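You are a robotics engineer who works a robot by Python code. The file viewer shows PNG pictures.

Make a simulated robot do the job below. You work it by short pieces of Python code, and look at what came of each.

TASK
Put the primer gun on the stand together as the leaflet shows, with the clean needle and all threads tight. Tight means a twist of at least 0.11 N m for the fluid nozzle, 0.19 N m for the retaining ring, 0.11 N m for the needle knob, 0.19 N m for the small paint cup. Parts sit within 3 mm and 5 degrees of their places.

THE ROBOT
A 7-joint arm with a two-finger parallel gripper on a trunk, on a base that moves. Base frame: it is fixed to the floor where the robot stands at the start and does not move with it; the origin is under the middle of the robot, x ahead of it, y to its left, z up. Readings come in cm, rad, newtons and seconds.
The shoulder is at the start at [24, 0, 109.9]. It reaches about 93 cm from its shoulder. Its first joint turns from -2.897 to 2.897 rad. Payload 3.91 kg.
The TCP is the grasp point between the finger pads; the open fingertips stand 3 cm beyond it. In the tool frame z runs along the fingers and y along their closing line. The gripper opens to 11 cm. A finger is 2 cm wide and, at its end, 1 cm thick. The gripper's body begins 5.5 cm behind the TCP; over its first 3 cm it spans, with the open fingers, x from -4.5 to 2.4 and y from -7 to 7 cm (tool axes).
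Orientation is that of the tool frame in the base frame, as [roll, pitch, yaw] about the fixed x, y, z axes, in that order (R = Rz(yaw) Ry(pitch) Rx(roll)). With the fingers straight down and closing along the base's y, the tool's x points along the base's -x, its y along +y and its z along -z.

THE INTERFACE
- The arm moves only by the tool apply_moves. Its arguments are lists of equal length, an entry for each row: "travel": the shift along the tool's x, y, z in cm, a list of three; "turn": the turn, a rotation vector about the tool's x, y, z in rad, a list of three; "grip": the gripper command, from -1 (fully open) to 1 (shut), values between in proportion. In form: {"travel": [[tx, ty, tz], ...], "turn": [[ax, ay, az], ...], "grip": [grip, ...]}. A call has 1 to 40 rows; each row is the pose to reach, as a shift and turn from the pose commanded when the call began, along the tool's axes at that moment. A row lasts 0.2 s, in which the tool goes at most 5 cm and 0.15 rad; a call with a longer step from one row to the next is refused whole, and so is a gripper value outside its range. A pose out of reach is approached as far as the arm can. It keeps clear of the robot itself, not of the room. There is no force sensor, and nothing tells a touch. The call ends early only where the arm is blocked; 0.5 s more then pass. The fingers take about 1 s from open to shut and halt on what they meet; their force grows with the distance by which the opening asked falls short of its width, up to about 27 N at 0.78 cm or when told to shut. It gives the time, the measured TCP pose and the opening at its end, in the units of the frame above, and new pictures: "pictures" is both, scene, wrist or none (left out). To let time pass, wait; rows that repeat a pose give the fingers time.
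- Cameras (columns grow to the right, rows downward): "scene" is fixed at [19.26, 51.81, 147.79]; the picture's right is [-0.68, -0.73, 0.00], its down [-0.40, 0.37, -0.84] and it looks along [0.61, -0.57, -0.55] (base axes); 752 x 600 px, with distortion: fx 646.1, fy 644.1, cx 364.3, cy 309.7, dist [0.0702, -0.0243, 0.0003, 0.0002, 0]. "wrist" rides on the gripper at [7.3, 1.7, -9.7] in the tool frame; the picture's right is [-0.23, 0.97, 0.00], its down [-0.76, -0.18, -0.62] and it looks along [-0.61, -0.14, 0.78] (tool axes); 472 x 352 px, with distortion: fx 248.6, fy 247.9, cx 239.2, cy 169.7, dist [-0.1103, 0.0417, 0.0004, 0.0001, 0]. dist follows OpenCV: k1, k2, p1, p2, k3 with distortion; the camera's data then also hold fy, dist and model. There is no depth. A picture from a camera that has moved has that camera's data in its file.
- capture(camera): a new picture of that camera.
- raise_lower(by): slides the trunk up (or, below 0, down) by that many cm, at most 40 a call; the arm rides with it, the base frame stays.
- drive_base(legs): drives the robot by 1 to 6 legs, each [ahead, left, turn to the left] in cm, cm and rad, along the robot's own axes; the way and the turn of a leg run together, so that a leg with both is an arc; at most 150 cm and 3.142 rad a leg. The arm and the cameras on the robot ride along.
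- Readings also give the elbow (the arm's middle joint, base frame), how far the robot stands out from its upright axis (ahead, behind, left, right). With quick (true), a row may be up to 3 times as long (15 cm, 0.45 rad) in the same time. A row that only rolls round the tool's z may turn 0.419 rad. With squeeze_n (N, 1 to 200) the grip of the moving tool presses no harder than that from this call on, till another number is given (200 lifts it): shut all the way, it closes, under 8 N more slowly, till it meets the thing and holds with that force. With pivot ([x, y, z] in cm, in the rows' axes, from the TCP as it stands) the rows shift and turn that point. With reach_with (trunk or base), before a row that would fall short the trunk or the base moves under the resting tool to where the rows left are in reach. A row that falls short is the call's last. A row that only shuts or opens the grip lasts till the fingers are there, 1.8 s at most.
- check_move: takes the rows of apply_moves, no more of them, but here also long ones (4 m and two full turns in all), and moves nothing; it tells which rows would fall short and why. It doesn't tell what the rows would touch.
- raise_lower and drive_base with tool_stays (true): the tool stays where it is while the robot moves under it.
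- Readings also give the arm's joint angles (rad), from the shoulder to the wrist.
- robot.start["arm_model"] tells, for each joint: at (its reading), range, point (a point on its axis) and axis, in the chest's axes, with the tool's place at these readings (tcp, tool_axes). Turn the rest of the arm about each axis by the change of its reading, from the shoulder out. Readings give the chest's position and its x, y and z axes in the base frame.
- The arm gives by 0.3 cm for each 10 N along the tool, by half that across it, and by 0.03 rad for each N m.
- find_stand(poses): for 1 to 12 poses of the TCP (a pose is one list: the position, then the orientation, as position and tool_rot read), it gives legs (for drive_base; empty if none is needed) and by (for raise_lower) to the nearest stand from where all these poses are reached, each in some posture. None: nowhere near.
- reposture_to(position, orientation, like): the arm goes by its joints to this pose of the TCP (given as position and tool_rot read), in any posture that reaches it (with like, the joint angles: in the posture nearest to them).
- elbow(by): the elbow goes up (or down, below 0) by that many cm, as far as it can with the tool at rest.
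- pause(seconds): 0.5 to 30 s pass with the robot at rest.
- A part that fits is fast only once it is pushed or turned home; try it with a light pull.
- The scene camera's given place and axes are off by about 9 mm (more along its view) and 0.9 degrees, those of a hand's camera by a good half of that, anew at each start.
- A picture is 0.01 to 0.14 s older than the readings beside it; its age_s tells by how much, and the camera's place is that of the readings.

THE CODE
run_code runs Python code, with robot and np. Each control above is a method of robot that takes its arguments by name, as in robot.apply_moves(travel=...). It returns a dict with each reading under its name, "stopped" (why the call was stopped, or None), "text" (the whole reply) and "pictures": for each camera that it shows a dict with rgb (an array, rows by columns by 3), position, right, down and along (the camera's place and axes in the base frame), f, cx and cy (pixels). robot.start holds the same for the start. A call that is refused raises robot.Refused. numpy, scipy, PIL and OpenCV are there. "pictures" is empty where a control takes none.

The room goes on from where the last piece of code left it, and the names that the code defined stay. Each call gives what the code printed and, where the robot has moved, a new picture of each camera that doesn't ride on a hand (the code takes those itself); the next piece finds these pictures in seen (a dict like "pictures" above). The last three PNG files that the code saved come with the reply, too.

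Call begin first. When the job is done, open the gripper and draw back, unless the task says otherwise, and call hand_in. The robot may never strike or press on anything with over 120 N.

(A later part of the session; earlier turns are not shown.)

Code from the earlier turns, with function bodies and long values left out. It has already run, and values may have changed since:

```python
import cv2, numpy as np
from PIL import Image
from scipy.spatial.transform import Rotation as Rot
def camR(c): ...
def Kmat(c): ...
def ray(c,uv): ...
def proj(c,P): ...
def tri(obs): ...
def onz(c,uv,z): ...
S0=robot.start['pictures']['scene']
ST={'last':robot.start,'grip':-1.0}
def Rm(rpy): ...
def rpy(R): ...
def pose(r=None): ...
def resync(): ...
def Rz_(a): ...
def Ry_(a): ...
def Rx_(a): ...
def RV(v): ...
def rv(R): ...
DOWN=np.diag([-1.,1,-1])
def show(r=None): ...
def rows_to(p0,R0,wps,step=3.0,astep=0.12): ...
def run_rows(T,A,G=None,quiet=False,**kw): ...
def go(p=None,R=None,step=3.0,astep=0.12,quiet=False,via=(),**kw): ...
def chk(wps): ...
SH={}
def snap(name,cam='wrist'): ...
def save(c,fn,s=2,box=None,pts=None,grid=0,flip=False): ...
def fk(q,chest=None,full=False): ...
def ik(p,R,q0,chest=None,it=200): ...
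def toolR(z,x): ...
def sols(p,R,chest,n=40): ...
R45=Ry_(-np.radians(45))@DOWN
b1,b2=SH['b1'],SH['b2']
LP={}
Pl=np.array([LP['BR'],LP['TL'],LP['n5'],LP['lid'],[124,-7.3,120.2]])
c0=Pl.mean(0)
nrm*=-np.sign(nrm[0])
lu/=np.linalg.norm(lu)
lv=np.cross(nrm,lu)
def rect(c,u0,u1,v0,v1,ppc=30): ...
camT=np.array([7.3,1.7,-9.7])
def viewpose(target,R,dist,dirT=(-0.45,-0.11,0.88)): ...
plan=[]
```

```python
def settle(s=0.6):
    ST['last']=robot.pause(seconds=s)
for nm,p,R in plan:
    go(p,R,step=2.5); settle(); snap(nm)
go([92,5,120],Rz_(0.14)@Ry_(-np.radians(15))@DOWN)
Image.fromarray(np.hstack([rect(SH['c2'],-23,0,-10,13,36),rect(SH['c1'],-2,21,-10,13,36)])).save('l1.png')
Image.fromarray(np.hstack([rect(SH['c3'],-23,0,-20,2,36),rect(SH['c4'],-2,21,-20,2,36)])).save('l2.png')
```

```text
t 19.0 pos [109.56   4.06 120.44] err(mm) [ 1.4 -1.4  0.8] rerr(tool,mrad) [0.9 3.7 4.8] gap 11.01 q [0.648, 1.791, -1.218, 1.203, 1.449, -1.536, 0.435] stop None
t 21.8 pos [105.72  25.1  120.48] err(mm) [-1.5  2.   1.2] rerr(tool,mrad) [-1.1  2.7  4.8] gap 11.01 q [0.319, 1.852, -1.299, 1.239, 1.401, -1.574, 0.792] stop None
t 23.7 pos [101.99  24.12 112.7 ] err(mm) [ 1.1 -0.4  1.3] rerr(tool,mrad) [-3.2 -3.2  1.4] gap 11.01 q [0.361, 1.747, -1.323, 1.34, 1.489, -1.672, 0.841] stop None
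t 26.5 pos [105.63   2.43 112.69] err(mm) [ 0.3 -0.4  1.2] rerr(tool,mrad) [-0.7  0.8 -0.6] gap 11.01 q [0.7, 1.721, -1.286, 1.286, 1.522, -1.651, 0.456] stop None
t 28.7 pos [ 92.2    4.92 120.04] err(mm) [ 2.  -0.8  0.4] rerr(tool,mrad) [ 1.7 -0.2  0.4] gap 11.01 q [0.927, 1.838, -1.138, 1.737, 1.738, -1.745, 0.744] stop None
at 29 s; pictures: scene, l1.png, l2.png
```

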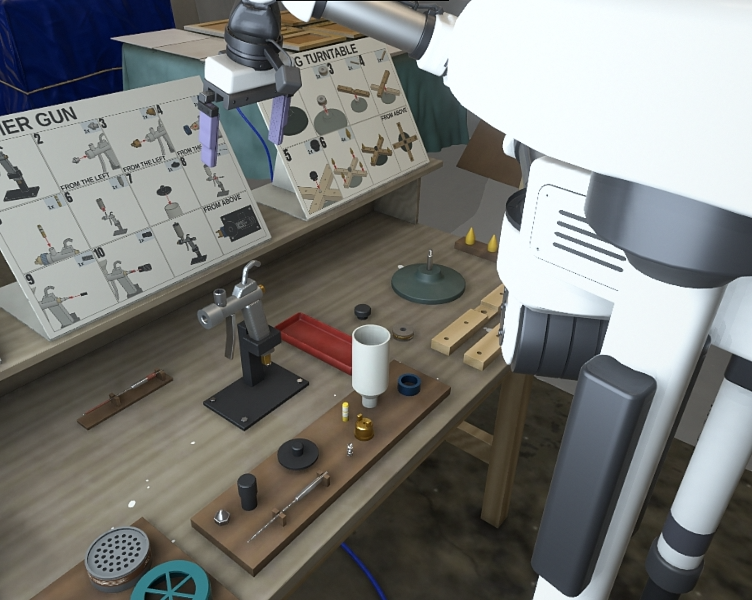

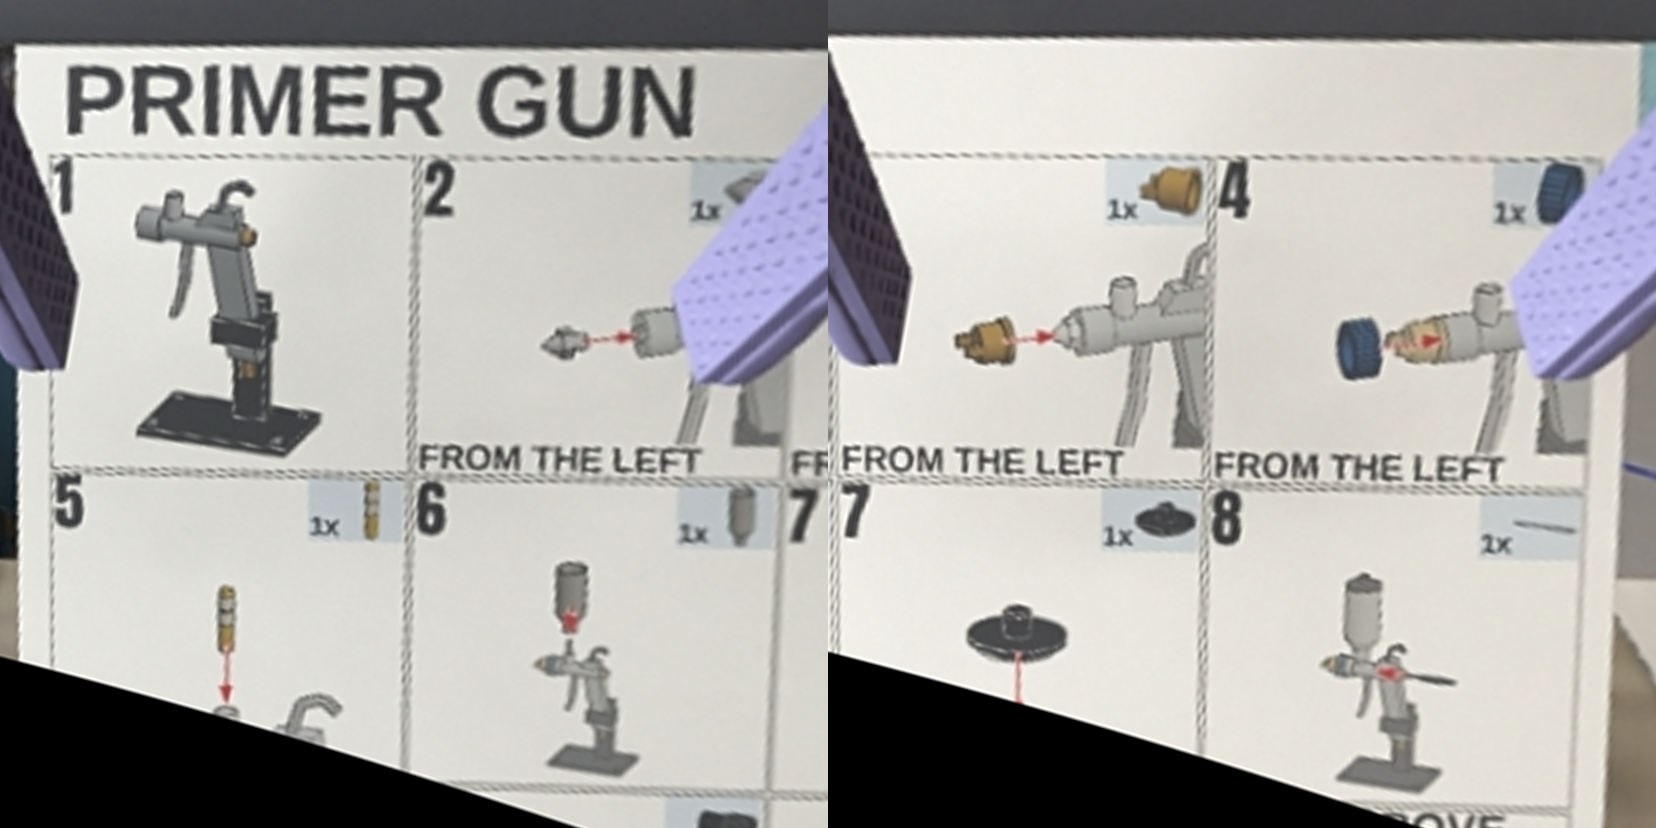

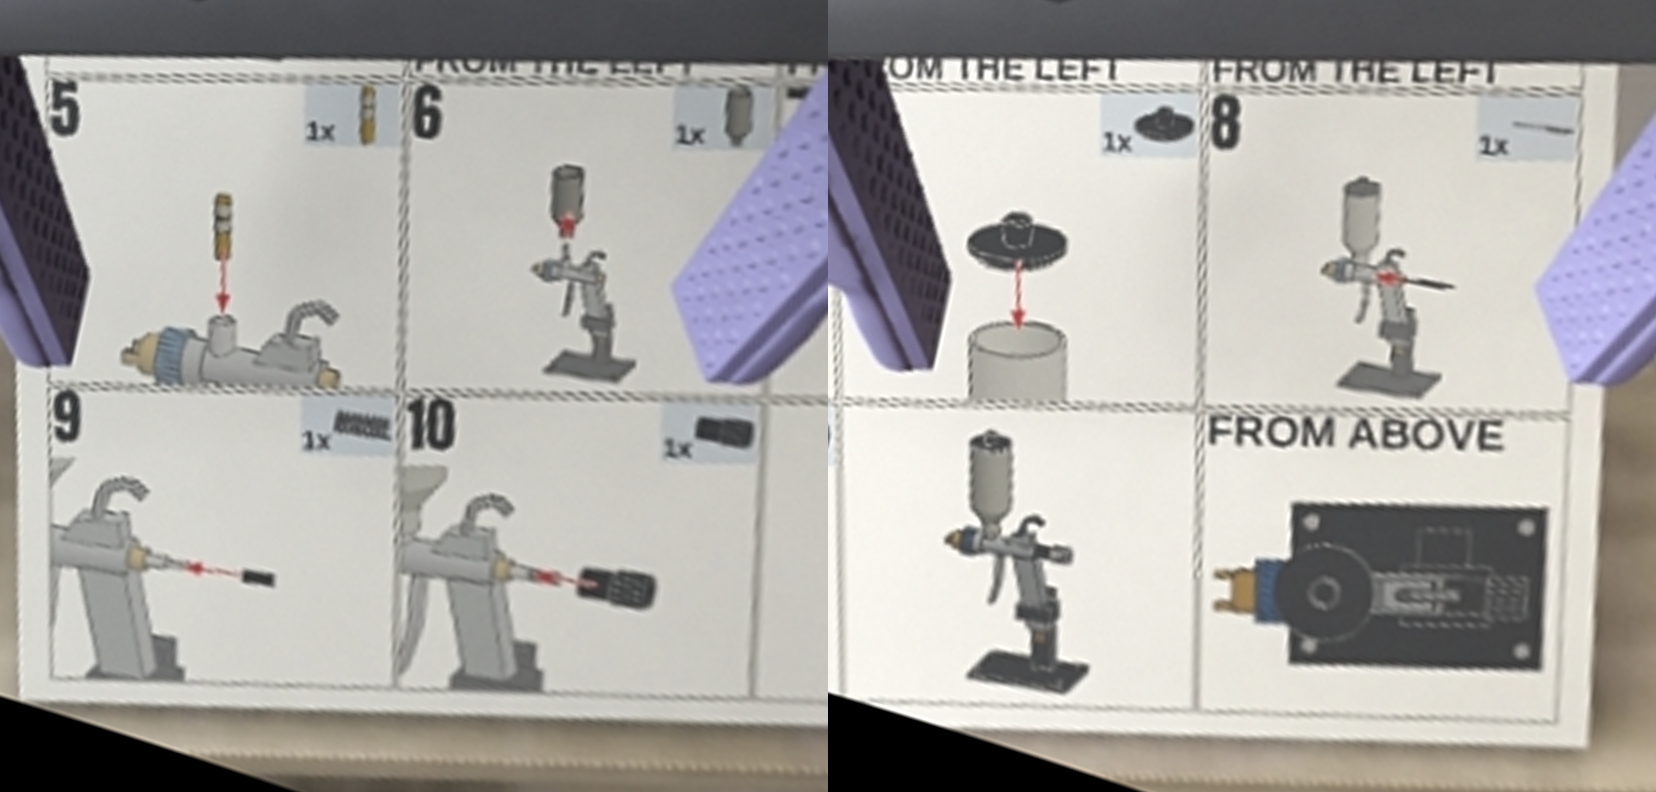

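```python
def Rd(yaw,pit=0,rol=0): return Rz_(np.radians(yaw))@Ry_(-np.radians(pit))@Rx_(np.radians(rol))@DOWN
views=[('d1',[80,8,113],Rd(0,0)),('d2',[84,10,113],Rd(60,0)),('d3',[80,12,113],Rd(110,-10)),('d4',[80,8,113],Rd(-50,0)),('d5',[78,8,113],Rd(-100,0)),
('d6',[74,18,102],Rd(-90,-10)),('d7',[72,18,100],Rd(-30,-10)),('d8',[72,16,100],Rd(30,-15)),('d9',[73,12,100],Rd(90,-10))]
chk([(p,R) for n,p,R in views])
for nm,p,R in views:
    go(p,R,step=3,astep=0.14,quiet=True); settle(0.8); show(); snap(nm); snap('s'+nm,'scene')
    if ST['last']['stopped']: break
def mosaic(names,fn,cols=3,s=1.3,box=(0,0,472,260)):
    ims=[save(n,None,s,box) for n in names]
    for i,n in zip(ims,names): cv2.putText(i,n,(5,i.shape[0]-8),0,0.7,(255,255,0),2)
    while len(ims)%cols: ims.append(np.zeros_like(ims[0]))
    Image.fromarray(np.vstack([np.hstack(ims[i:i+cols]) for i in range(0,len(ims),cols)])).save(fn)
mosaic([v[0] for v in views],'m.png')
```

```text
every row is in reach
t 31.0 pos [ 80.09   7.91 113.09] err(mm) [ 0.9 -0.9  0.9] rerr(tool,mrad) [-0.6  0.  -4.6] gap 11.01 q [1.021, 1.854, -1.215, 2.059, 1.991, -1.733, 1.122] stop None
t 33.7 pos [ 84.08  10.13 112.99] err(mm) [ 0.8  1.3 -0.1] rerr(tool,mrad) [-3.6  2.   5.6] gap 11.01 q [0.899, 1.838, -1.258, 1.923, 1.939, -1.761, 0.061] stop None
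t 36.4 pos [ 80.14  12.03 112.94] err(mm) [ 1.4  0.3 -0.6] rerr(tool,mrad) [-2.8  1.5  1.3] gap 11.01 q [0.84, 1.883, -1.241, 2.059, 1.901, -1.843, -0.639] stop None
t 41.7 pos [ 79.89   7.92 113.1 ] err(mm) [-1.1 -0.8  1. ] rerr(tool,mrad) [-4.6 -1.  -2.1] gap 11.01 q [1.054, 1.934, -1.255, 2.065, 2.037, -1.655, 1.96] stop None
t 44.3 pos [ 77.79   7.93 112.95] err(mm) [-2.1 -0.7 -0.5] rerr(tool,mrad) [-2.6  2.   0.3] gap 11.01 q [1.101, 1.965, -1.239, 2.129, 2.079, -1.62, 2.854] stop None
t 46.8 pos [ 74.14  17.84 102.32] err(mm) [ 1.4 -1.6  3.2] rerr(tool,mrad) [-0.6 -5.5 -0.2] gap 11.01 q [0.916, 1.803, -1.435, 2.328, 1.857, -1.34, 2.985] stop None
t 49.6 pos [ 72.04  17.97 100.03] err(mm) [ 0.4 -0.3  0.3] rerr(tool,mrad) [0.2 0.5 1. ] gap 11.01 q [0.84, 1.672, -1.456, 2.293, 1.885, -1.517, 1.983] stop None
t 52.3 pos [ 71.92  16.08 100.08] err(mm) [-0.8  0.8  0.8] rerr(tool,mrad) [-3.9  4.2  1. ] gap 11.01 q [0.749, 1.663, -1.475, 2.222, 1.922, -1.738, 0.977] stop None
t 55.0 pos [ 72.86  11.86 100.11] err(mm) [-1.4 -1.4  1.1] rerr(tool,mrad) [ 3.6 -2.5  0.2] gap 11.01 q [0.88, 1.712, -1.464, 2.367, 1.73, -1.714, -0.08] stop None
at 55 s; pictures: scene, m.png
```

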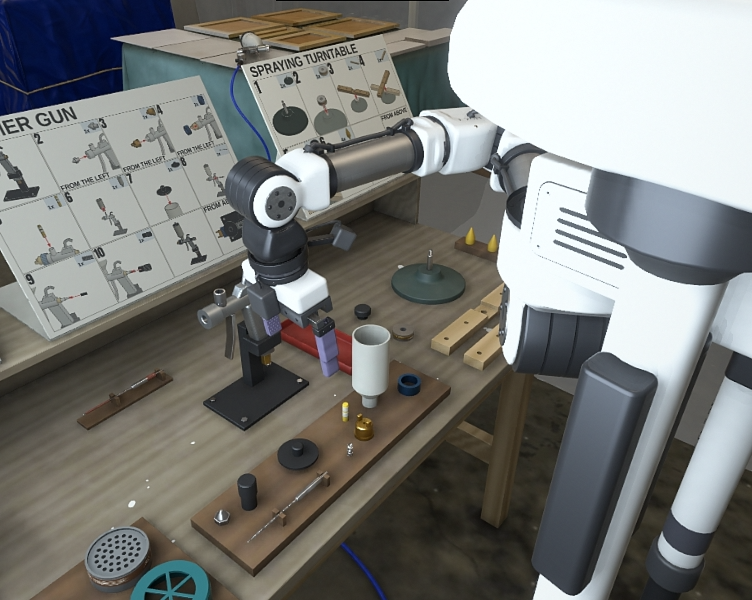

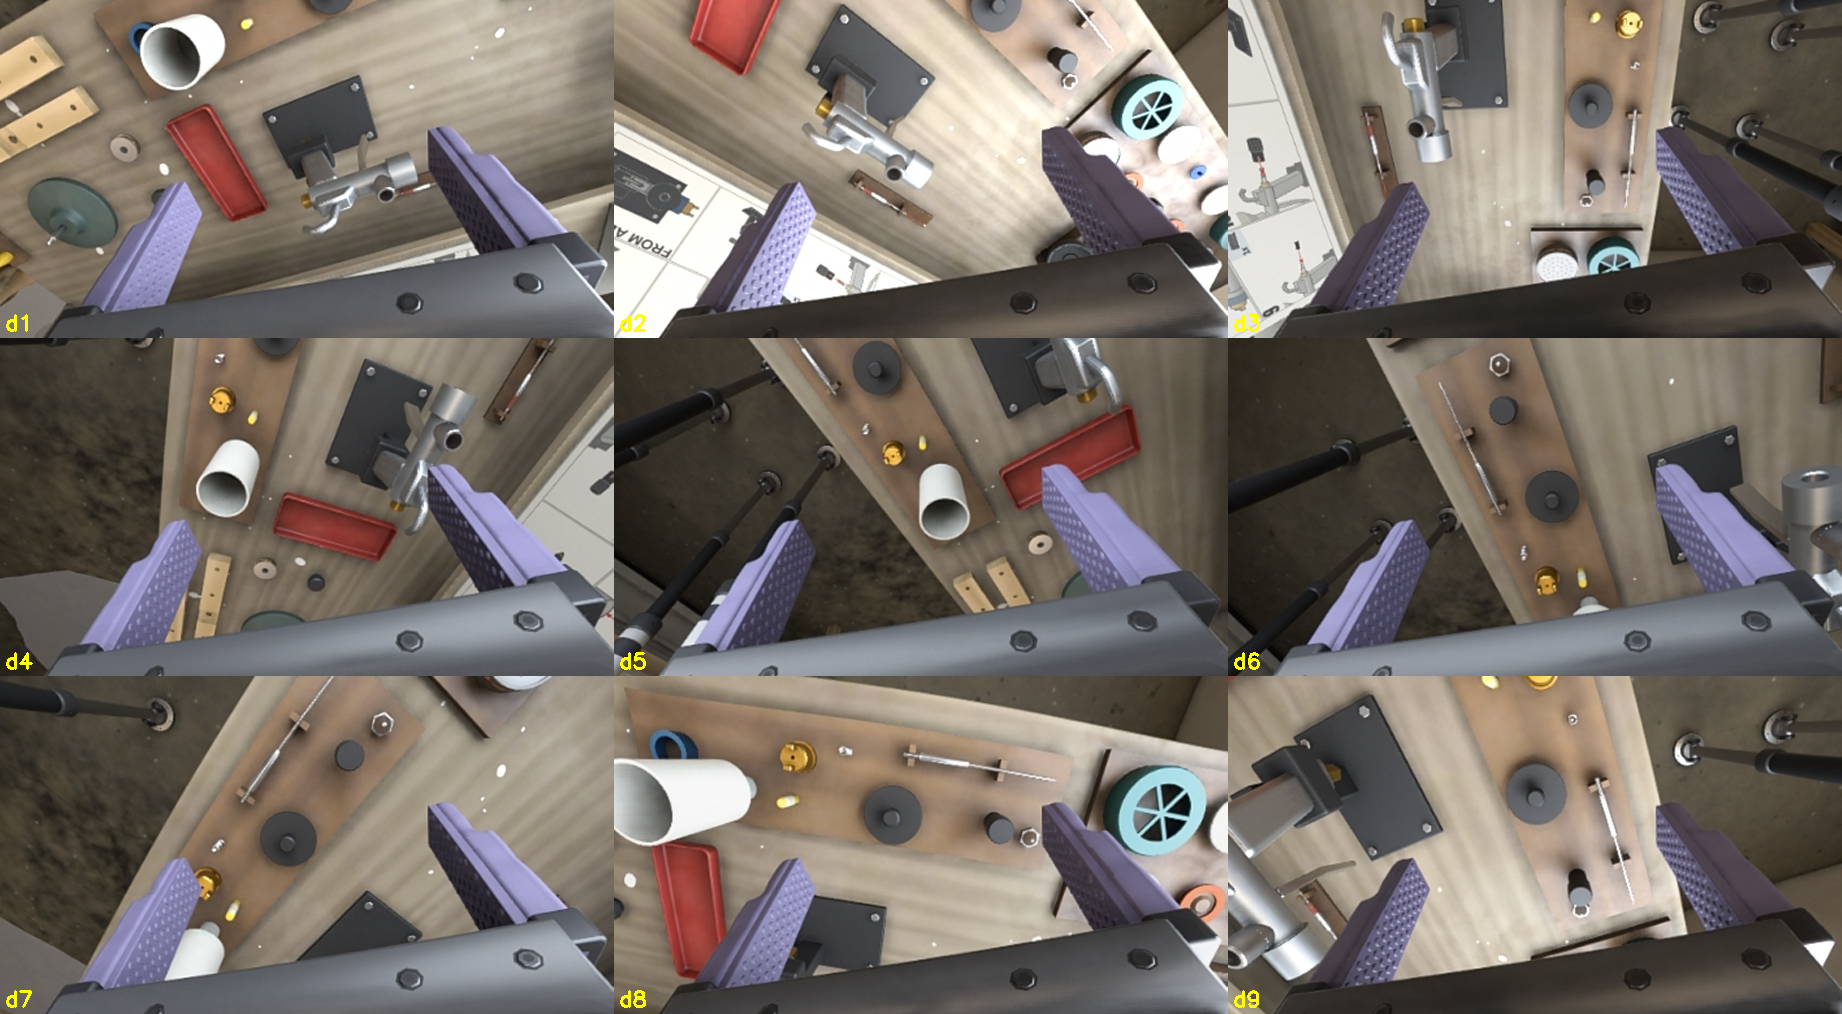

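```python
from scipy.optimize import least_squares
gm=np.full((352,472),255,np.uint8)
cv2.fillPoly(gm,[np.array([(0,352),(0,270),(30,232),(60,225),(98,165),(135,135),(150,135),(162,165),(138,222),(355,188),(322,135),(322,92),(350,92),(385,113),(440,172),(472,185),(472,352)])],0)
names=['a1','a2','W0','b1','b2','c1','c2','c3','c4']+[f'd{i}' for i in range(1,10)]
sift=cv2.SIFT_create(contrastThreshold=0.015)
FE={}
for n in names:
    g=cv2.cvtColor(SH[n]['rgb'],cv2.COLOR_RGB2GRAY)
    k,d=sift.detectAndCompute(g,gm); FE[n]=(np.array([a.pt for a in k])-0.25,d,np.array([a.size for a in k]))
def nrmpts(c,uv): 
    n=cv2.undistortPointsIter(np.array(uv,float).reshape(-1,1,2),Kmat(c),np.array(c['dist'],float),None,None,(3,100,1e-9))[:,0]
    d=np.c_[n,np.ones(len(n))]; return d/np.linalg.norm(d,axis=1)[:,None]
bf=cv2.BFMatcher(); M=[]
for i,a in enumerate(names):
    for b in names[i+1:]:
        m=bf.knnMatch(FE[a][1],FE[b][1],k=2); m=[x for x,y in m if x.distance<0.72*y.distance]
        if not m: continue
        ia=np.array([x.queryIdx for x in m]);ib=np.array([x.trainIdx for x in m])
        da=nrmpts(SH[a],FE[a][0][ia]);db=nrmpts(SH[b],FE[b][0][ib])
        wa=da@camR(SH[a]);wb=db@camR(SH[b]);t=SH[b]['position']-SH[a]['position']
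        n_=np.cross(wa,t);n_/=np.linalg.norm(n_,axis=1)[:,None]; e=(n_*wb).sum(1)
        ok=(np.abs(e)<0.04)&(FE[a][2][ia]<12)
        for k in np.where(ok)[0]: M.append((names.index(a),names.index(b),da[k],db[k]))
print(len(M))
IA=np.array([m[0] for m in M]);IB=np.array([m[1] for m in M]);DA=np.array([m[2] for m in M]);DB=np.array([m[3] for m in M])
CP=np.array([SH[n]['position'] for n in names]);CR=np.array([camR(SH[n]).T for n in names])
def res(x,free=False):
    dR=RV(x[:3]);P=CP+CR@x[3:6];R=CR@dR
    if free:
        y=x[6:].reshape(-1,6);P=P+y[:,:3];R=Rot.from_rotvec(y[:,3:]).as_matrix()@R
    wa=np.einsum('nij,nj->ni',R[IA],DA);wb=np.einsum('nij,nj->ni',R[IB],DB);t=P[IB]-P[IA]
    na=np.cross(wa,t);nb=np.cross(wb,t)
    e=(na*wb).sum(1)/np.sqrt((na**2).sum(1)+(nb**2).sum(1))*248
    return np.r_[e,(y[:,:3]/0.04*0.3).ravel(),(y[:,3:]/0.001*0.3).ravel()] if free else e
s1=least_squares(res,np.zeros(6),loss='cauchy',f_scale=0.5); e=res(s1.x); print(s1.x[:3]*1000,s1.x[3:],np.median(np.abs(res(np.zeros(6)))),np.median(np.abs(e)))
s2=least_squares(res,np.r_[s1.x,np.zeros(6*len(names))],loss='cauchy',f_scale=0.5,args=(True,)); e=res(s2.x,True)[:len(M)]; print(s2.x[:3]*1000,s2.x[3:6],np.median(np.abs(e)))
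print(s2.x[6:].reshape(-1,6)*[10,10,10,1000,1000,1000])
print(np.sqrt(np.diag(np.linalg.inv(s2.jac.T@s2.jac))[:6])*0.3*[1000,1000,1000,1,1,1])
print([ (n,int(((IA==i)|(IB==i)).sum())) for i,n in enumerate(names)])
```

```text
2388
[3.143 8.009 1.295] [ 0.187  0.115 -0.21 ] 0.7967205630968995 0.35205038405265204
[4.799 8.369 1.602] [ 0.131  0.322 -0.419] 0.1588113606282338
[[ -0.285   1.291  -0.268   0.335   0.712  -0.227]
 [ -0.044   0.266   0.031   0.258   1.019   0.268]
 [  0.097  -0.157   0.311   0.551  -0.514  -0.6  ]
 [ -0.374  -0.249  -0.519   1.496  -7.646  -0.129]
 [  0.982  -0.08    1.426  -1.547  -0.649   0.113]
 [ -1.482   0.123  -3.246  -1.752 -16.982  -1.208]
 [  0.05    1.146   0.318  -0.062  -3.808  -0.037]
 [  0.379  -0.091   0.622   0.044   0.452   1.308]
 [ -1.968   0.021  -1.933   0.381 -17.129  -2.202]
 [  1.187  -0.015   0.315   0.832   0.114  -0.473]
 [ -0.041  -1.513  -0.244   1.596   0.884   0.198]
 [ -1.221   0.081  -0.164   0.145  -1.756  -0.341]
 [  0.297  -1.241  -0.118  -0.308   0.508  -0.02 ]
 [ -0.359   0.123  -0.162   0.325  -0.134   0.913]
 [ -2.085   0.452  -0.011  -4.964  -4.286  -0.037]
 [  0.772   0.215  -0.284  -2.123   0.45    0.272]
 [  0.229  -0.691   0.157  -0.403   0.597   0.293]
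 [  0.007  -0.263   0.283  -0.08   -0.049   0.545]]
[0.72  0.773 0.881 0.025 0.056 0.068]
[('a1', 274), ('a2', 238), ('W0', 133), ('b1', 505), ('b2', 496), ('c1', 279), ('c2', 406), ('c3', 379), ('c4', 323), ('d1', 229), ('d2', 282), ('d3', 263), ('d4', 239), ('d5', 162), ('d6', 90), ('d7', 198), ('d8', 138), ('d9', 142)]
at 55 s; pictures: none, as the robot has not moved
```

```python
e=res(s2.x[:6]); e2=res(s2.x,True)[:len(M)]
for i in range(len(names)):
    for j in range(i+1,len(names)):
        k=(IA==i)&(IB==j)
        if k.sum()>=14: print(names[i],names[j],k.sum(),'med %.2f mad %.2f | %.2f %.2f'%(np.median(e[k]),np.median(np.abs(e[k]-np.median(e[k]))),np.median(e2[k]),np.median(np.abs(e2[k]))))
for n in names:
    c=SH[n]; print(n,c['age_s'],c['tR'].T@(c['position']-c['tp']), rv((c['tR'].T@camR(c).T).T@(SH['a1']['tR'].T@camR(SH['a1']).T))*1000)
```

```text
a1 a2 62 med -0.01 mad 0.15 | 0.01 0.14
a1 W0 62 med 0.31 mad 0.19 | -0.01 0.15
a1 d1 42 med -0.49 mad 0.28 | 0.05 0.21
a1 d3 14 med -0.38 mad 0.20 | -0.01 0.13
a1 d4 16 med -0.60 mad 0.35 | 0.00 0.36
a1 d7 16 med -0.45 mad 0.23 | -0.02 0.15
a1 d8 17 med -0.32 mad 0.25 | -0.01 0.09
a1 d9 20 med -0.01 mad 0.51 | 0.01 0.16
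a2 W0 34 med 0.20 mad 0.16 | -0.01 0.13
a2 d1 40 med 0.09 mad 0.25 | -0.02 0.16
a2 d4 16 med -0.35 mad 0.26 | 0.03 0.19
a2 d7 26 med -0.26 mad 0.42 | -0.03 0.31
a2 d8 28 med -0.03 mad 0.48 | 0.02 0.28
W0 d7 20 med -0.23 mad 0.16 | -0.01 0.13
b1 b2 197 med -0.25 mad 0.20 | 0.00 0.10
b1 c1 38 med -1.04 mad 0.42 | -0.04 0.19
b1 c2 95 med 0.69 mad 0.16 | -0.03 0.10
b1 c3 87 med 0.33 mad 0.21 | 0.01 0.11
b1 c4 41 med -0.55 mad 0.28 | -0.02 0.17
b1 d3 28 med -1.15 mad 0.15 | 0.01 0.16
b2 c1 58 med -0.15 mad 0.38 | 0.07 0.14
b2 c2 94 med 0.58 mad 0.17 | -0.03 0.14
b2 c3 66 med 0.66 mad 0.09 | 0.03 0.09
b2 c4 61 med 0.01 mad 0.25 | -0.05 0.20
c1 c2 110 med -0.64 mad 0.46 | 0.01 0.19
c1 c3 18 med -0.51 mad 0.24 | -0.05 0.08
c1 c4 49 med 0.08 mad 0.25 | -0.01 0.13
c2 c3 50 med 0.69 mad 0.14 | 0.06 0.12
c2 c4 40 med 0.02 mad 0.08 | -0.01 0.10
c3 c4 89 med 0.36 mad 0.20 | -0.00 0.20
c3 d2 31 med -0.45 mad 0.17 | -0.09 0.13
c3 d3 35 med -0.49 mad 0.22 | -0.01 0.22
c4 d2 33 med 0.47 mad 0.08 | -0.06 0.08
d1 d2 21 med -0.80 mad 0.34 | -0.09 0.22
d1 d3 20 med -0.18 mad 0.23 | 0.11 0.23
d1 d4 41 med -0.09 mad 0.26 | -0.02 0.25
d1 d5 16 med 0.18 mad 0.25 | -0.04 0.20
d2 d3 70 med 0.25 mad 0.31 | -0.01 0.18
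d2 d4 18 med 0.03 mad 0.68 | 0.15 0.53
d2 d9 24 med -0.11 mad 0.31 | 0.01 0.40
d3 d5 15 med 0.04 mad 0.10 | 0.07 0.21
d3 d9 40 med 0.10 mad 0.25 | 0.03 0.20
d4 d5 65 med 0.26 mad 0.14 | 0.01 0.15
d4 d7 46 med 0.02 mad 0.09 | 0.02 0.10
d5 d6 18 med -0.15 mad 0.46 | 0.10 0.28
d5 d7 23 med 0.30 mad 0.10 | 0.05 0.11
d6 d7 18 med -0.27 mad 0.25 | 0.10 0.23
d7 d8 17 med -0.22 mad 0.17 | 0.00 0.16
d8 d9 21 med 0.16 mad 0.37 | 0.10 0.38
a1 0.051 [ 7.251  1.55  -9.694] [-0. -0. -0.]
a2 0.051 [ 7.234  1.586 -9.711] [-1.085 -1.834  0.144]
W0 0.051 [ 7.421  1.63  -9.648] [ 0.6   -2.554  0.31 ]
b1 0.045 [ 7.451  1.756 -9.525] [-0.988 -2.559  0.842]
b2 0.045 [ 7.359  1.706 -9.63 ] [ 0.336 -2.399 -1.824]
c1 0.045 [ 7.383  1.801 -9.882] [-0.873 -3.09  -1.626]
c2 0.045 [ 7.39   1.55  -9.632] [ 0.589 -1.956 -0.4  ]
c3 0.045 [ 7.438  1.703 -9.67 ] [ 0.646 -0.438 -0.682]
c4 0.045 [ 7.342  1.759 -9.746] [-1.035 -2.661  1.689]
d1 0.045 [ 7.402  1.76  -9.679] [-0.253 -0.111 -2.659]
d2 0.028 [ 7.421  1.835 -9.779] [ 0.472 -0.724  1.264]
d3 0.045 [ 7.418  1.882 -9.767] [-0.291 -1.171  0.612]
d4 0.045 [ 7.337  1.802 -9.659] [ 0.326 -2.     2.234]
d5 0.045 [ 7.268  1.741 -9.781] [-0.51  -0.395  0.477]
d6 0.045 [ 7.387  1.687 -9.705] [-0.781 -1.296 -0.471]
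d7 0.045 [ 7.324  1.551 -9.846] [-2.829 -2.228 -0.891]
d8 0.045 [ 7.289  1.706 -9.689] [ 1.05   0.92  -1.421]
d9 0.028 [ 7.233  1.594 -9.62 ] [ 0.013 -3.002 -1.093]
at 55 s; pictures: none, as the robot has not moved
```

```python
import scipy.sparse as sp, scipy.sparse.linalg as spl
az=np.arctan2(0.2263,0.974)
XR0=Rot.from_matrix(np.array([SH[n]['tR'].T@camR(SH[n]).T for n in names])).mean().as_matrix()
Xt0=np.mean([SH[n]['tR'].T@(SH[n]['position']-SH[n]['tp']) for n in names],0); print(XR0.T,Xt0)
def toolest(c):
    R2=Rot.from_matrix(camR(c).T@XR0.T).as_matrix(); R=c['tR']@RV(rv(c['tR'].T@R2)/2)
    p=(c['tp']+c['position']-R@Xt0)/2
    return p,R
def tracks(names):
    par={}
    def find(a):
        while par.setdefault(a,a)!=a: a=par[a]
        return a
    for n in names:
        if n not in FE:
            k,d=sift.detectAndCompute(cv2.cvtColor(SH[n]['rgb'],cv2.COLOR_RGB2GRAY),SH[n].get('mask',gm)); FE[n]=(np.array([a.pt for a in k])-0.25,d,np.array([a.size for a in k]))
    cams={n:wc(n,False) for n in names}
    for i,a in enumerate(names):
        for j,b in enumerate(names):
            if j<=i: continue
            m=[x for x,y in bf.knnMatch(FE[a][1],FE[b][1],k=2) if x.distance<0.78*y.distance]
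            if not m: continue
            ia=np.array([x.queryIdx for x in m]);ib=np.array([x.trainIdx for x in m])
            wa=nrmpts(cams[a],FE[a][0][ia])@camR(cams[a]);wb=nrmpts(cams[b],FE[b][0][ib])@camR(cams[b]);t=cams[b]['position']-cams[a]['position']
            n_=np.cross(wa,t);n_/=np.linalg.norm(n_,axis=1)[:,None]; e=(n_*wb).sum(1)
            for k in np.where((np.abs(e)<0.012)&(FE[a][2][ia]<10))[0]:
                par[find((i,)+tuple(np.round(FE[a][0][ia[k]],2)))]=find((j,)+tuple(np.round(FE[b][0][ib[k]],2)))
    G={}
    for a in list(par): G.setdefault(find(a),[]).append(a)
    out=[]
    for g in G.values():
        if len(set(a[0] for a in g))<len(g): continue
        P,_=tri([(cams[names[a[0]]],a[1:]) for a in g])
        if not (-50<P[0]<200 and abs(P[1])<150 and -5<P[2]<160): continue
        if min((P-cams[names[a[0]]]['position'])@cams[names[a[0]]]['along'] for a in g)<6: continue
        er=[np.linalg.norm(proj(cams[names[a[0]]],P)[0]-a[1:]) for a in g]
        if max(er)<3: out.append((P,g))
    return out
CAL={'R':XR0@RV(s2.x[:3]),'t':Xt0+XR0@s2.x[3:6]}
def mkcam(c,p,R):
    d=dict(c);Rc=R@CAL['R'];d['position']=p+R@CAL['t'];d['right'],d['down'],d['along']=Rc.T; d['T']=(p,R); return d
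def wc(n,refined=True):
    c=SH[n]; p,R=c['ba'] if (refined and 'ba' in c) else toolest(c); return mkcam(c,p,R)
def pj(X,c):
    x=X[:,0]/X[:,2]; y=X[:,1]/X[:,2]; k1,k2,p1,p2,k3=c['dist']; r2=x*x+y*y; d=1+k1*r2+k2*r2*r2
    return np.stack([c['f']*(x*d+2*p1*x*y+p2*(r2+2*x*x))+c['cx'],c['fy']*(y*d+p1*(r2+2*y*y)+2*p2*x*y)+c['cy']],1)
def BA(names,TR,sp_=0.06,sr=0.0012,spx=0.3,freeX=True,it=15):
    nv=len(names);PT=np.array([t[0] for t in TR]);ov=np.array([a[0] for t in TR for a in t[1]]);op=np.array([i for i,t in enumerate(TR) for a in t[1]]);uv=np.array([a[1:] for t in TR for a in t[1]],float)
    T0=[toolest(SH[n]) for n in names];p0=np.array([t[0] for t in T0]);R0=np.array([t[1] for t in T0]);y=np.zeros((nv,6));x=np.zeros(6);c=SH[names[0]]
    def f(x,y,PTo):
        R=Rot.from_rotvec(y[:,3:]).as_matrix()@R0;Rc=R@(CAL['R']@RV(x[3:]));pc=p0+y[:,:3]+R@(CAL['t']+x[:3])
        return pj(np.einsum('nji,nj->ni',Rc[ov],PTo-pc[ov]),c)-uv
    no=len(ov);N=6+6*nv+3*len(PT)
    for k in range(it):
        r=f(x,y,PT[op]);w=1/np.sqrt(1+(r**2).sum(1)/(0.5**2 if k>2 else 4))/spx
        I=[];J=[];V=[];rows=np.arange(2*no)
        for d in range(6):
            h=np.zeros(6);h[d]=1e-5
            I+=[rows,rows];J+=[np.full(2*no,d),np.repeat(6+6*ov+d,2)];V+=[((f(x+h,y,PT[op])-r)*w[:,None]).ravel()/1e-5,((f(x,y+h,PT[op])-r)*w[:,None]).ravel()/1e-5]
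            if d<3: I.append(rows);J.append(np.repeat(6+6*nv+3*op+d,2));V.append(((f(x,y,PT[op]+h[:3])-r)*w[:,None]).ravel()/1e-5)
        Jm=sp.csr_matrix((np.concatenate(V),(np.concatenate(I),np.concatenate(J))),shape=(2*no,N))
        pr=np.r_[[1/0.5**2]*3+[1/0.02**2]*3 if freeX else [1e12]*6,np.tile([1/sp_**2]*3+[1/sr**2]*3,nv),np.full(3*len(PT),1e-3)]
        H=(Jm.T@Jm+sp.diags(pr)).tocsc();g=Jm.T@(r*w[:,None]).ravel()+pr*np.r_[x,y.ravel(),np.zeros(3*len(PT))]
        lu_=spl.splu(H);dx=-lu_.solve(g);x=x+dx[:6];y=y+dx[6:6+6*nv].reshape(-1,6);PT=PT+dx[6+6*nv:].reshape(-1,3)
    sd=np.sqrt([lu_.solve(np.eye(N,1,-d)[:,0])[d] for d in range(6)])
    print('obs',no,'pts',len(PT),'med px',np.median(np.linalg.norm(r,axis=1)),'dX',x*[10,10,10,1e3,1e3,1e3],'sd',sd*[10,10,10,1e3,1e3,1e3])
    CAL['R']=CAL['R']@RV(x[3:]);CAL['t']=CAL['t']+x[:3]
    for i,n in enumerate(names): SH[n]['ba']=(p0[i]+y[i,:3],RV(y[i,3:])@R0[i])
    return PT,y
TR=tracks(names); PT,y=BA(names,TR); print(CAL['t'],rv(XR0.T@CAL['R'])*1000)
for n,yy in zip(names,y):
    c=SH[n]
    if 'cp' in c: print(n,yy*[10,10,10,1e3,1e3,1e3],'| ba-cmd',(c['ba'][0]-c['cp'])*10,rv(c['ba'][1]@c['cR'].T)*1e3)
```

```text
[[-0.227  0.974 -0.   ]
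 [-0.762 -0.177 -0.623]
 [-0.607 -0.141  0.782]] [ 7.353  1.7   -9.704]
obs 2196 pts 865 med px 0.14436190345627464 dX [-0.99   0.053  2.269  1.32  -0.908  1.109] sd [0.279 0.243 0.633 0.626 0.598 0.712]
[  7.234   1.835 -10.005] [6.124 7.46  2.704]
a1 [-0.518  0.199 -0.447 -0.129  0.603  0.068] | ba-cmd [-1.812  2.902 -0.791] [-1.392  1.628 -0.923]
a2 [ 0.116  0.331 -0.268 -0.342  1.296  0.689] | ba-cmd [ 1.288 -1.827  0.058] [-2.828  0.699 -1.676]
b1 [-0.176  0.142  0.275  0.803 -0.642  0.586] | ba-cmd [-2.085  0.658  2.68 ] [-1.423 -3.908  1.967]
b2 [ 0.408 -0.023  0.336 -0.503  0.267  0.097] | ba-cmd [-0.147 -1.068  1.479] [-1.533 -3.817  1.134]
c1 [ 0.121 -0.061 -1.236  0.024 -0.39  -0.307] | ba-cmd [ 0.505 -1.015  0.374] [ 3.321 -0.183 -3.044]
c2 [ 0.278  0.151  0.18  -0.036 -0.264 -0.545] | ba-cmd [0.331 2.423 0.604] [ 2.892  2.391 -3.163]
c3 [-0.553 -0.228  0.518  0.094  0.542 -0.283] | ba-cmd [ 0.141 -0.667  1.319] [ 3.809 -2.55  -1.365]
c4 [ 0.13   0.115  0.327 -0.625 -0.361 -0.031] | ba-cmd [-0.005 -0.297  1.182] [-1.688  0.713 -0.553]
d1 [ 0.143  0.334  0.214  1.025 -0.707 -2.224] | ba-cmd [ 0.786 -0.31   0.991] [ 1.825 -0.758  0.963]
d2 [-0.215 -1.132  0.245  0.445  1.059 -0.524] | ba-cmd [-0.137  0.211  0.538] [ 0.258  4.362 -5.812]
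d3 [-0.484  0.069  0.119  0.308 -0.799 -0.173] | ba-cmd [ 0.16  -0.188 -0.108] [-1.927  0.749 -1.629]
d4 [ 0.513 -0.007 -0.4   -1.395  0.233  0.716] | ba-cmd [-0.128 -0.547  0.391] [ 0.276 -3.546  3.889]
d5 [0.146 0.625 0.122 0.603 1.002 1.133] | ba-cmd [-1.857 -0.507  0.004] [ 2.497 -1.348  0.776]
d6 [-0.7   -0.434 -0.115  0.374 -2.23  -0.241] | ba-cmd [ 0.631 -1.848  3.113] [-4.902 -2.838 -0.332]
d7 [ 0.154 -0.209 -0.416 -0.748  0.356  0.368] | ba-cmd [ 0.372 -1.222  0.522] [ 0.358  1.574 -0.744]
d8 [ 0.505 -0.146  0.135 -0.922 -0.094  0.122] | ba-cmd [-0.005  0.765  0.801] [-0.637  4.336 -2.839]
d9 [0.248 0.274 0.169 0.396 0.385 0.157] | ba-cmd [-0.666 -0.588  0.758] [ 3.255 -2.344  0.54 ]
at 55 s; pictures: none, as the robot has not moved
```

```python
k=(PT[:,2]>70)&(PT[:,2]<80)&(PT[:,0]>60)&(PT[:,0]<110)
h,b=np.histogram(PT[k,2],bins=np.arange(73,80,0.2)); print([(round(x,1),int(n)) for x,n in zip(b,h) if n])
def ortho(n,z,x0,x1,y0,y1,ppc=25):
    c=wc(n) if isinstance(n,str) else n
    Y,X=np.meshgrid(np.arange(y1,y0,-1/ppc),np.arange(x1,x0,-1/ppc))
    uv=proj(c,np.c_[X.ravel(),Y.ravel(),np.full(X.size,z)]).reshape(X.shape+(2,)).astype(np.float32)
    o=cv2.remap(c['rgb'],uv[...,0],uv[...,1],cv2.INTER_CUBIC)
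    return o
save('d8','p1.png',4,(0,0,380,160),grid=20)
save('d7','p2.png',4,(120,0,360,220),grid=20)
save('d6','p3.png',4,(130,0,472,230),grid=20)
```

```text
[(np.float64(73.2), 1), (np.float64(73.4), 2), (np.float64(73.6), 1), (np.float64(74.4), 1), (np.float64(74.6), 1), (np.float64(74.8), 1), (np.float64(75.0), 3), (np.float64(75.2), 3), (np.float64(75.4), 9), (np.float64(75.6), 14), (np.float64(75.8), 16), (np.float64(76.0), 26), (np.float64(76.2), 11), (np.float64(76.4), 10), (np.float64(76.6), 12), (np.float64(76.8), 16), (np.float64(77.0), 18), (np.float64(77.2), 10), (np.float64(77.4), 9), (np.float64(77.6), 4), (np.float64(77.8), 9), (np.float64(78.0), 13), (np.float64(78.2), 5), (np.float64(78.4), 8), (np.float64(78.6), 5), (np.float64(78.8), 4), (np.float64(79.0), 8), (np.float64(79.2), 13), (np.float64(79.4), 11), (np.float64(79.6), 3)]
at 55 s; pictures: p1.png, p2.png, p3.png
```

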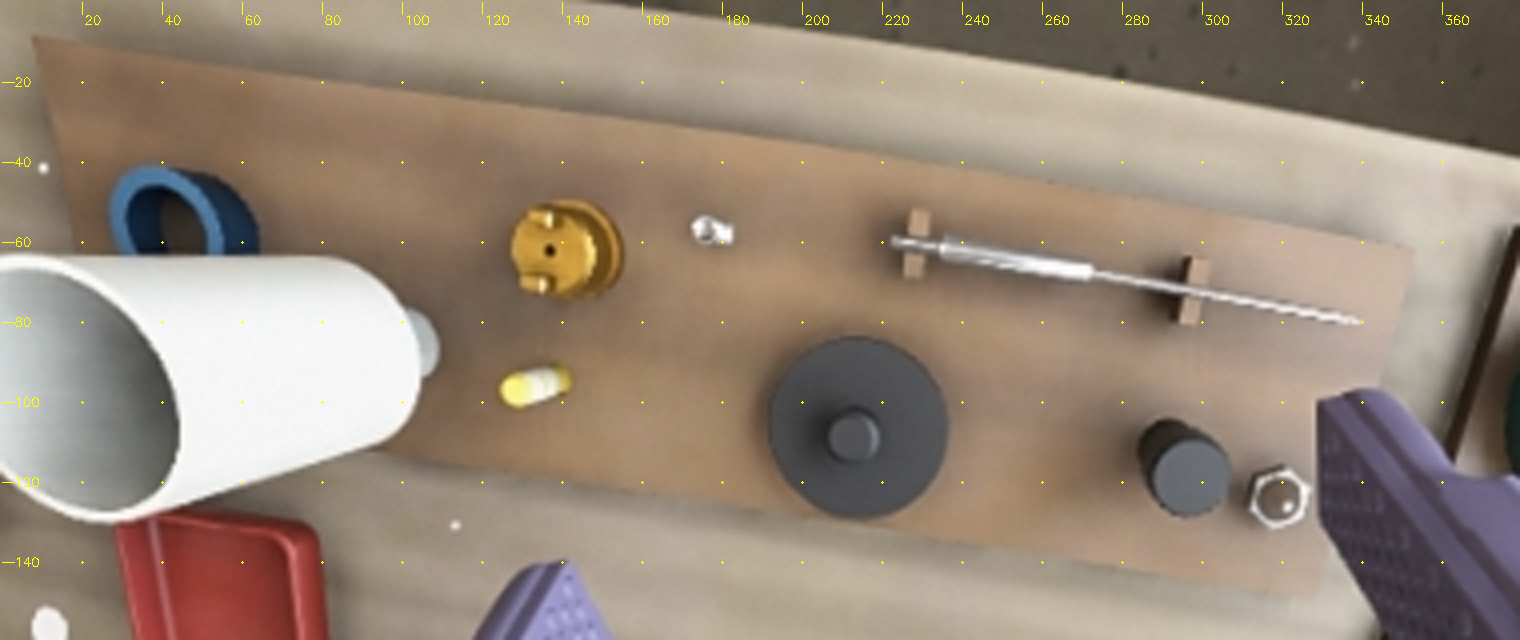

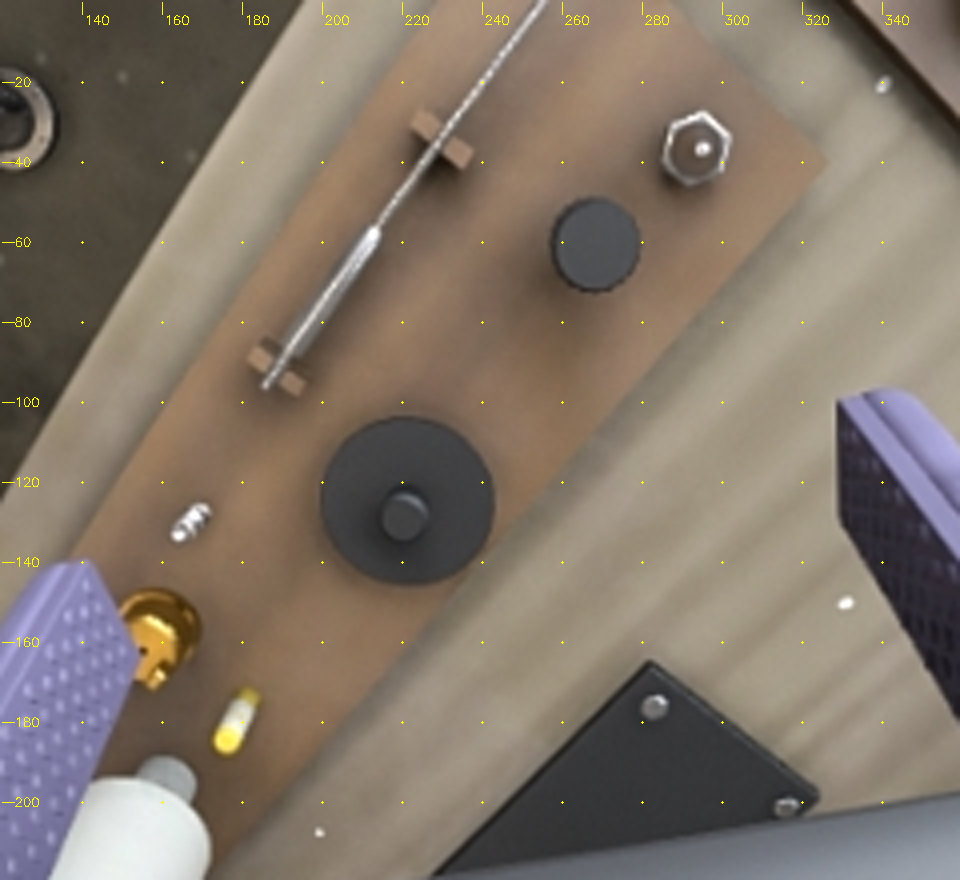

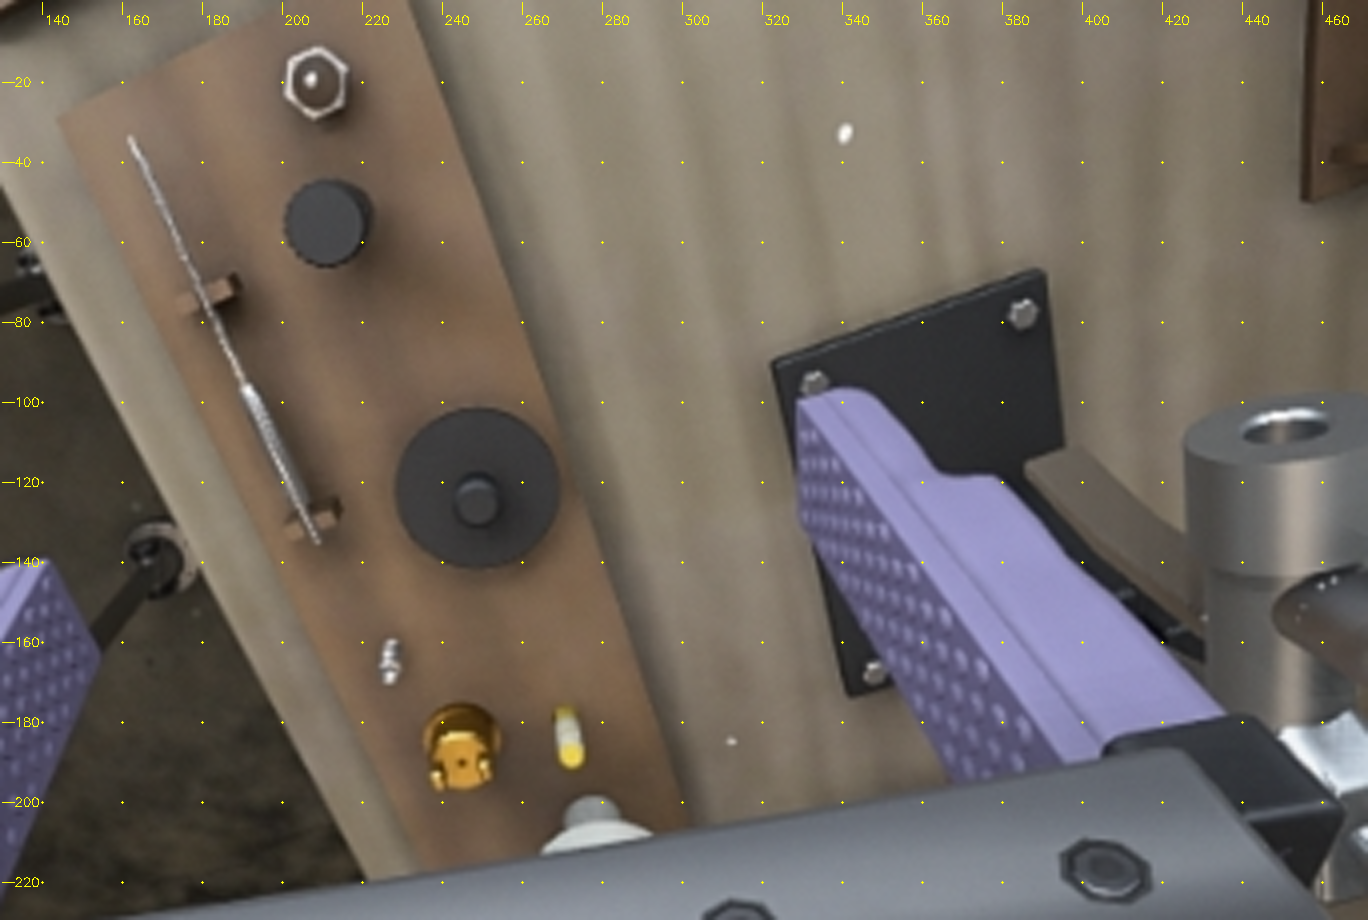

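```python
OBS={
'noztip':dict(d8=(321.4,126.1),d7=(295.4,36.9),d6=(207.4,19.4)),
'nozhex':dict(d8=(319.6,123.9),d7=(293.9,36.9),d6=(208.6,20.4)),
'knobtop':dict(d8=(297.1,118.1),d7=(268.4,60.9),d6=(210.9,56.1)),
'lidknob':dict(d8=(212.9,109.1),d7=(220.6,129.1),d6=(248.6,125.4)),
'liddisc':dict(d8=(214.1,106.4),d7=(221.6,124.9),d6=(248.9,121.9)),
'caphole':dict(d8=(136.9,62.1),d6=(245.1,190.4)),
'filtop':dict(d8=(128.6,97.1),d7=(176.4,185.1),d6=(272.4,188.6)),
'sprtop':dict(d8=(175.9,56.9),d7=(164.9,132.9),d6=(227.1,168.9)),
'ntip':dict(d8=(339.4,80.1),d6=(162.1,33.9)),
'ntail':dict(d8=(222.6,59.9),d7=(185.9,96.6),d6=(209.4,135.6)),
'nsl':dict(d8=(272.6,67.6),d7=(213.6,57.1),d6=(191.1,95.6)),
'bc1':dict(d8=(353.1,62.1),d6=(144.1,29.4)),
'bc2':dict(d8=(328.6,149.1),d7=(326.6,39.9)),
'bolt2':dict(d7=(283.1,176.1),d6=(333.1,95.4)),
'bolt3':dict(d7=(316.1,201.1),d6=(385.1,77.9)),
'drop1':dict(d7=(331.1,150.4),d6=(340.9,32.9)),
'drop2':dict(d7=(199.4,207.6),d6=(312.4,184.9),d8=(113.4,130.9)),
}
P3={}
def T3(o): return tri([(wc(n),uv) for n,uv in o.items()])
for k,o in OBS.items():
    P3[k],e=T3(o); print(k,P3[k],e)
save('S0','p1.png',4,(170,240,470,590),grid=20)
save('d1','p2.png',4,(60,0,400,230),grid=20)
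save('d2','p3.png',4,(40,0,400,230),grid=20)
```

```text
noztip [71.706 26.376 79.627] [0.02, 0.02, 0.0]
nozhex [71.68  26.361 78.599] [0.06, 0.04, 0.04]
knobtop [71.372 22.339 82.299] [0.03, 0.02, 0.04]
lidknob [73.792 12.392 80.357] [0.01, 0.01, 0.01]
liddisc [73.819 12.252 78.306] [0.01, 0.03, 0.03]
caphole [70.999  1.84  80.149] [0.01, 0.01]
filtop [75.338  1.821 80.985] [0.03, 0.03, 0.0]
sprtop [69.126  6.407 80.237] [0.08, 0.06, 0.13]
ntip [65.672 26.235 79.325] [0.03, 0.03]
ntail [67.838 11.858 79.458] [0.0, 0.06, 0.06]
nsl [66.91  17.901 79.251] [0.05, 0.05, 0.03]
bc1 [63.001 27.514 77.641] [0.05, 0.05]
bc2 [74.595 29.163 78.27 ] [0.03, 0.03]
bolt2 [86.488 13.241 77.147] [0.03, 0.03]
bolt3 [93.999 14.343 77.164] [0.01, 0.01]
drop1 [88.489 21.293 75.966] [0.01, 0.01]
drop2 [82.285 -1.933 76.3  ] [0.06, 0.04, 0.03]
at 55 s; pictures: p1.png, p2.png, p3.png
```

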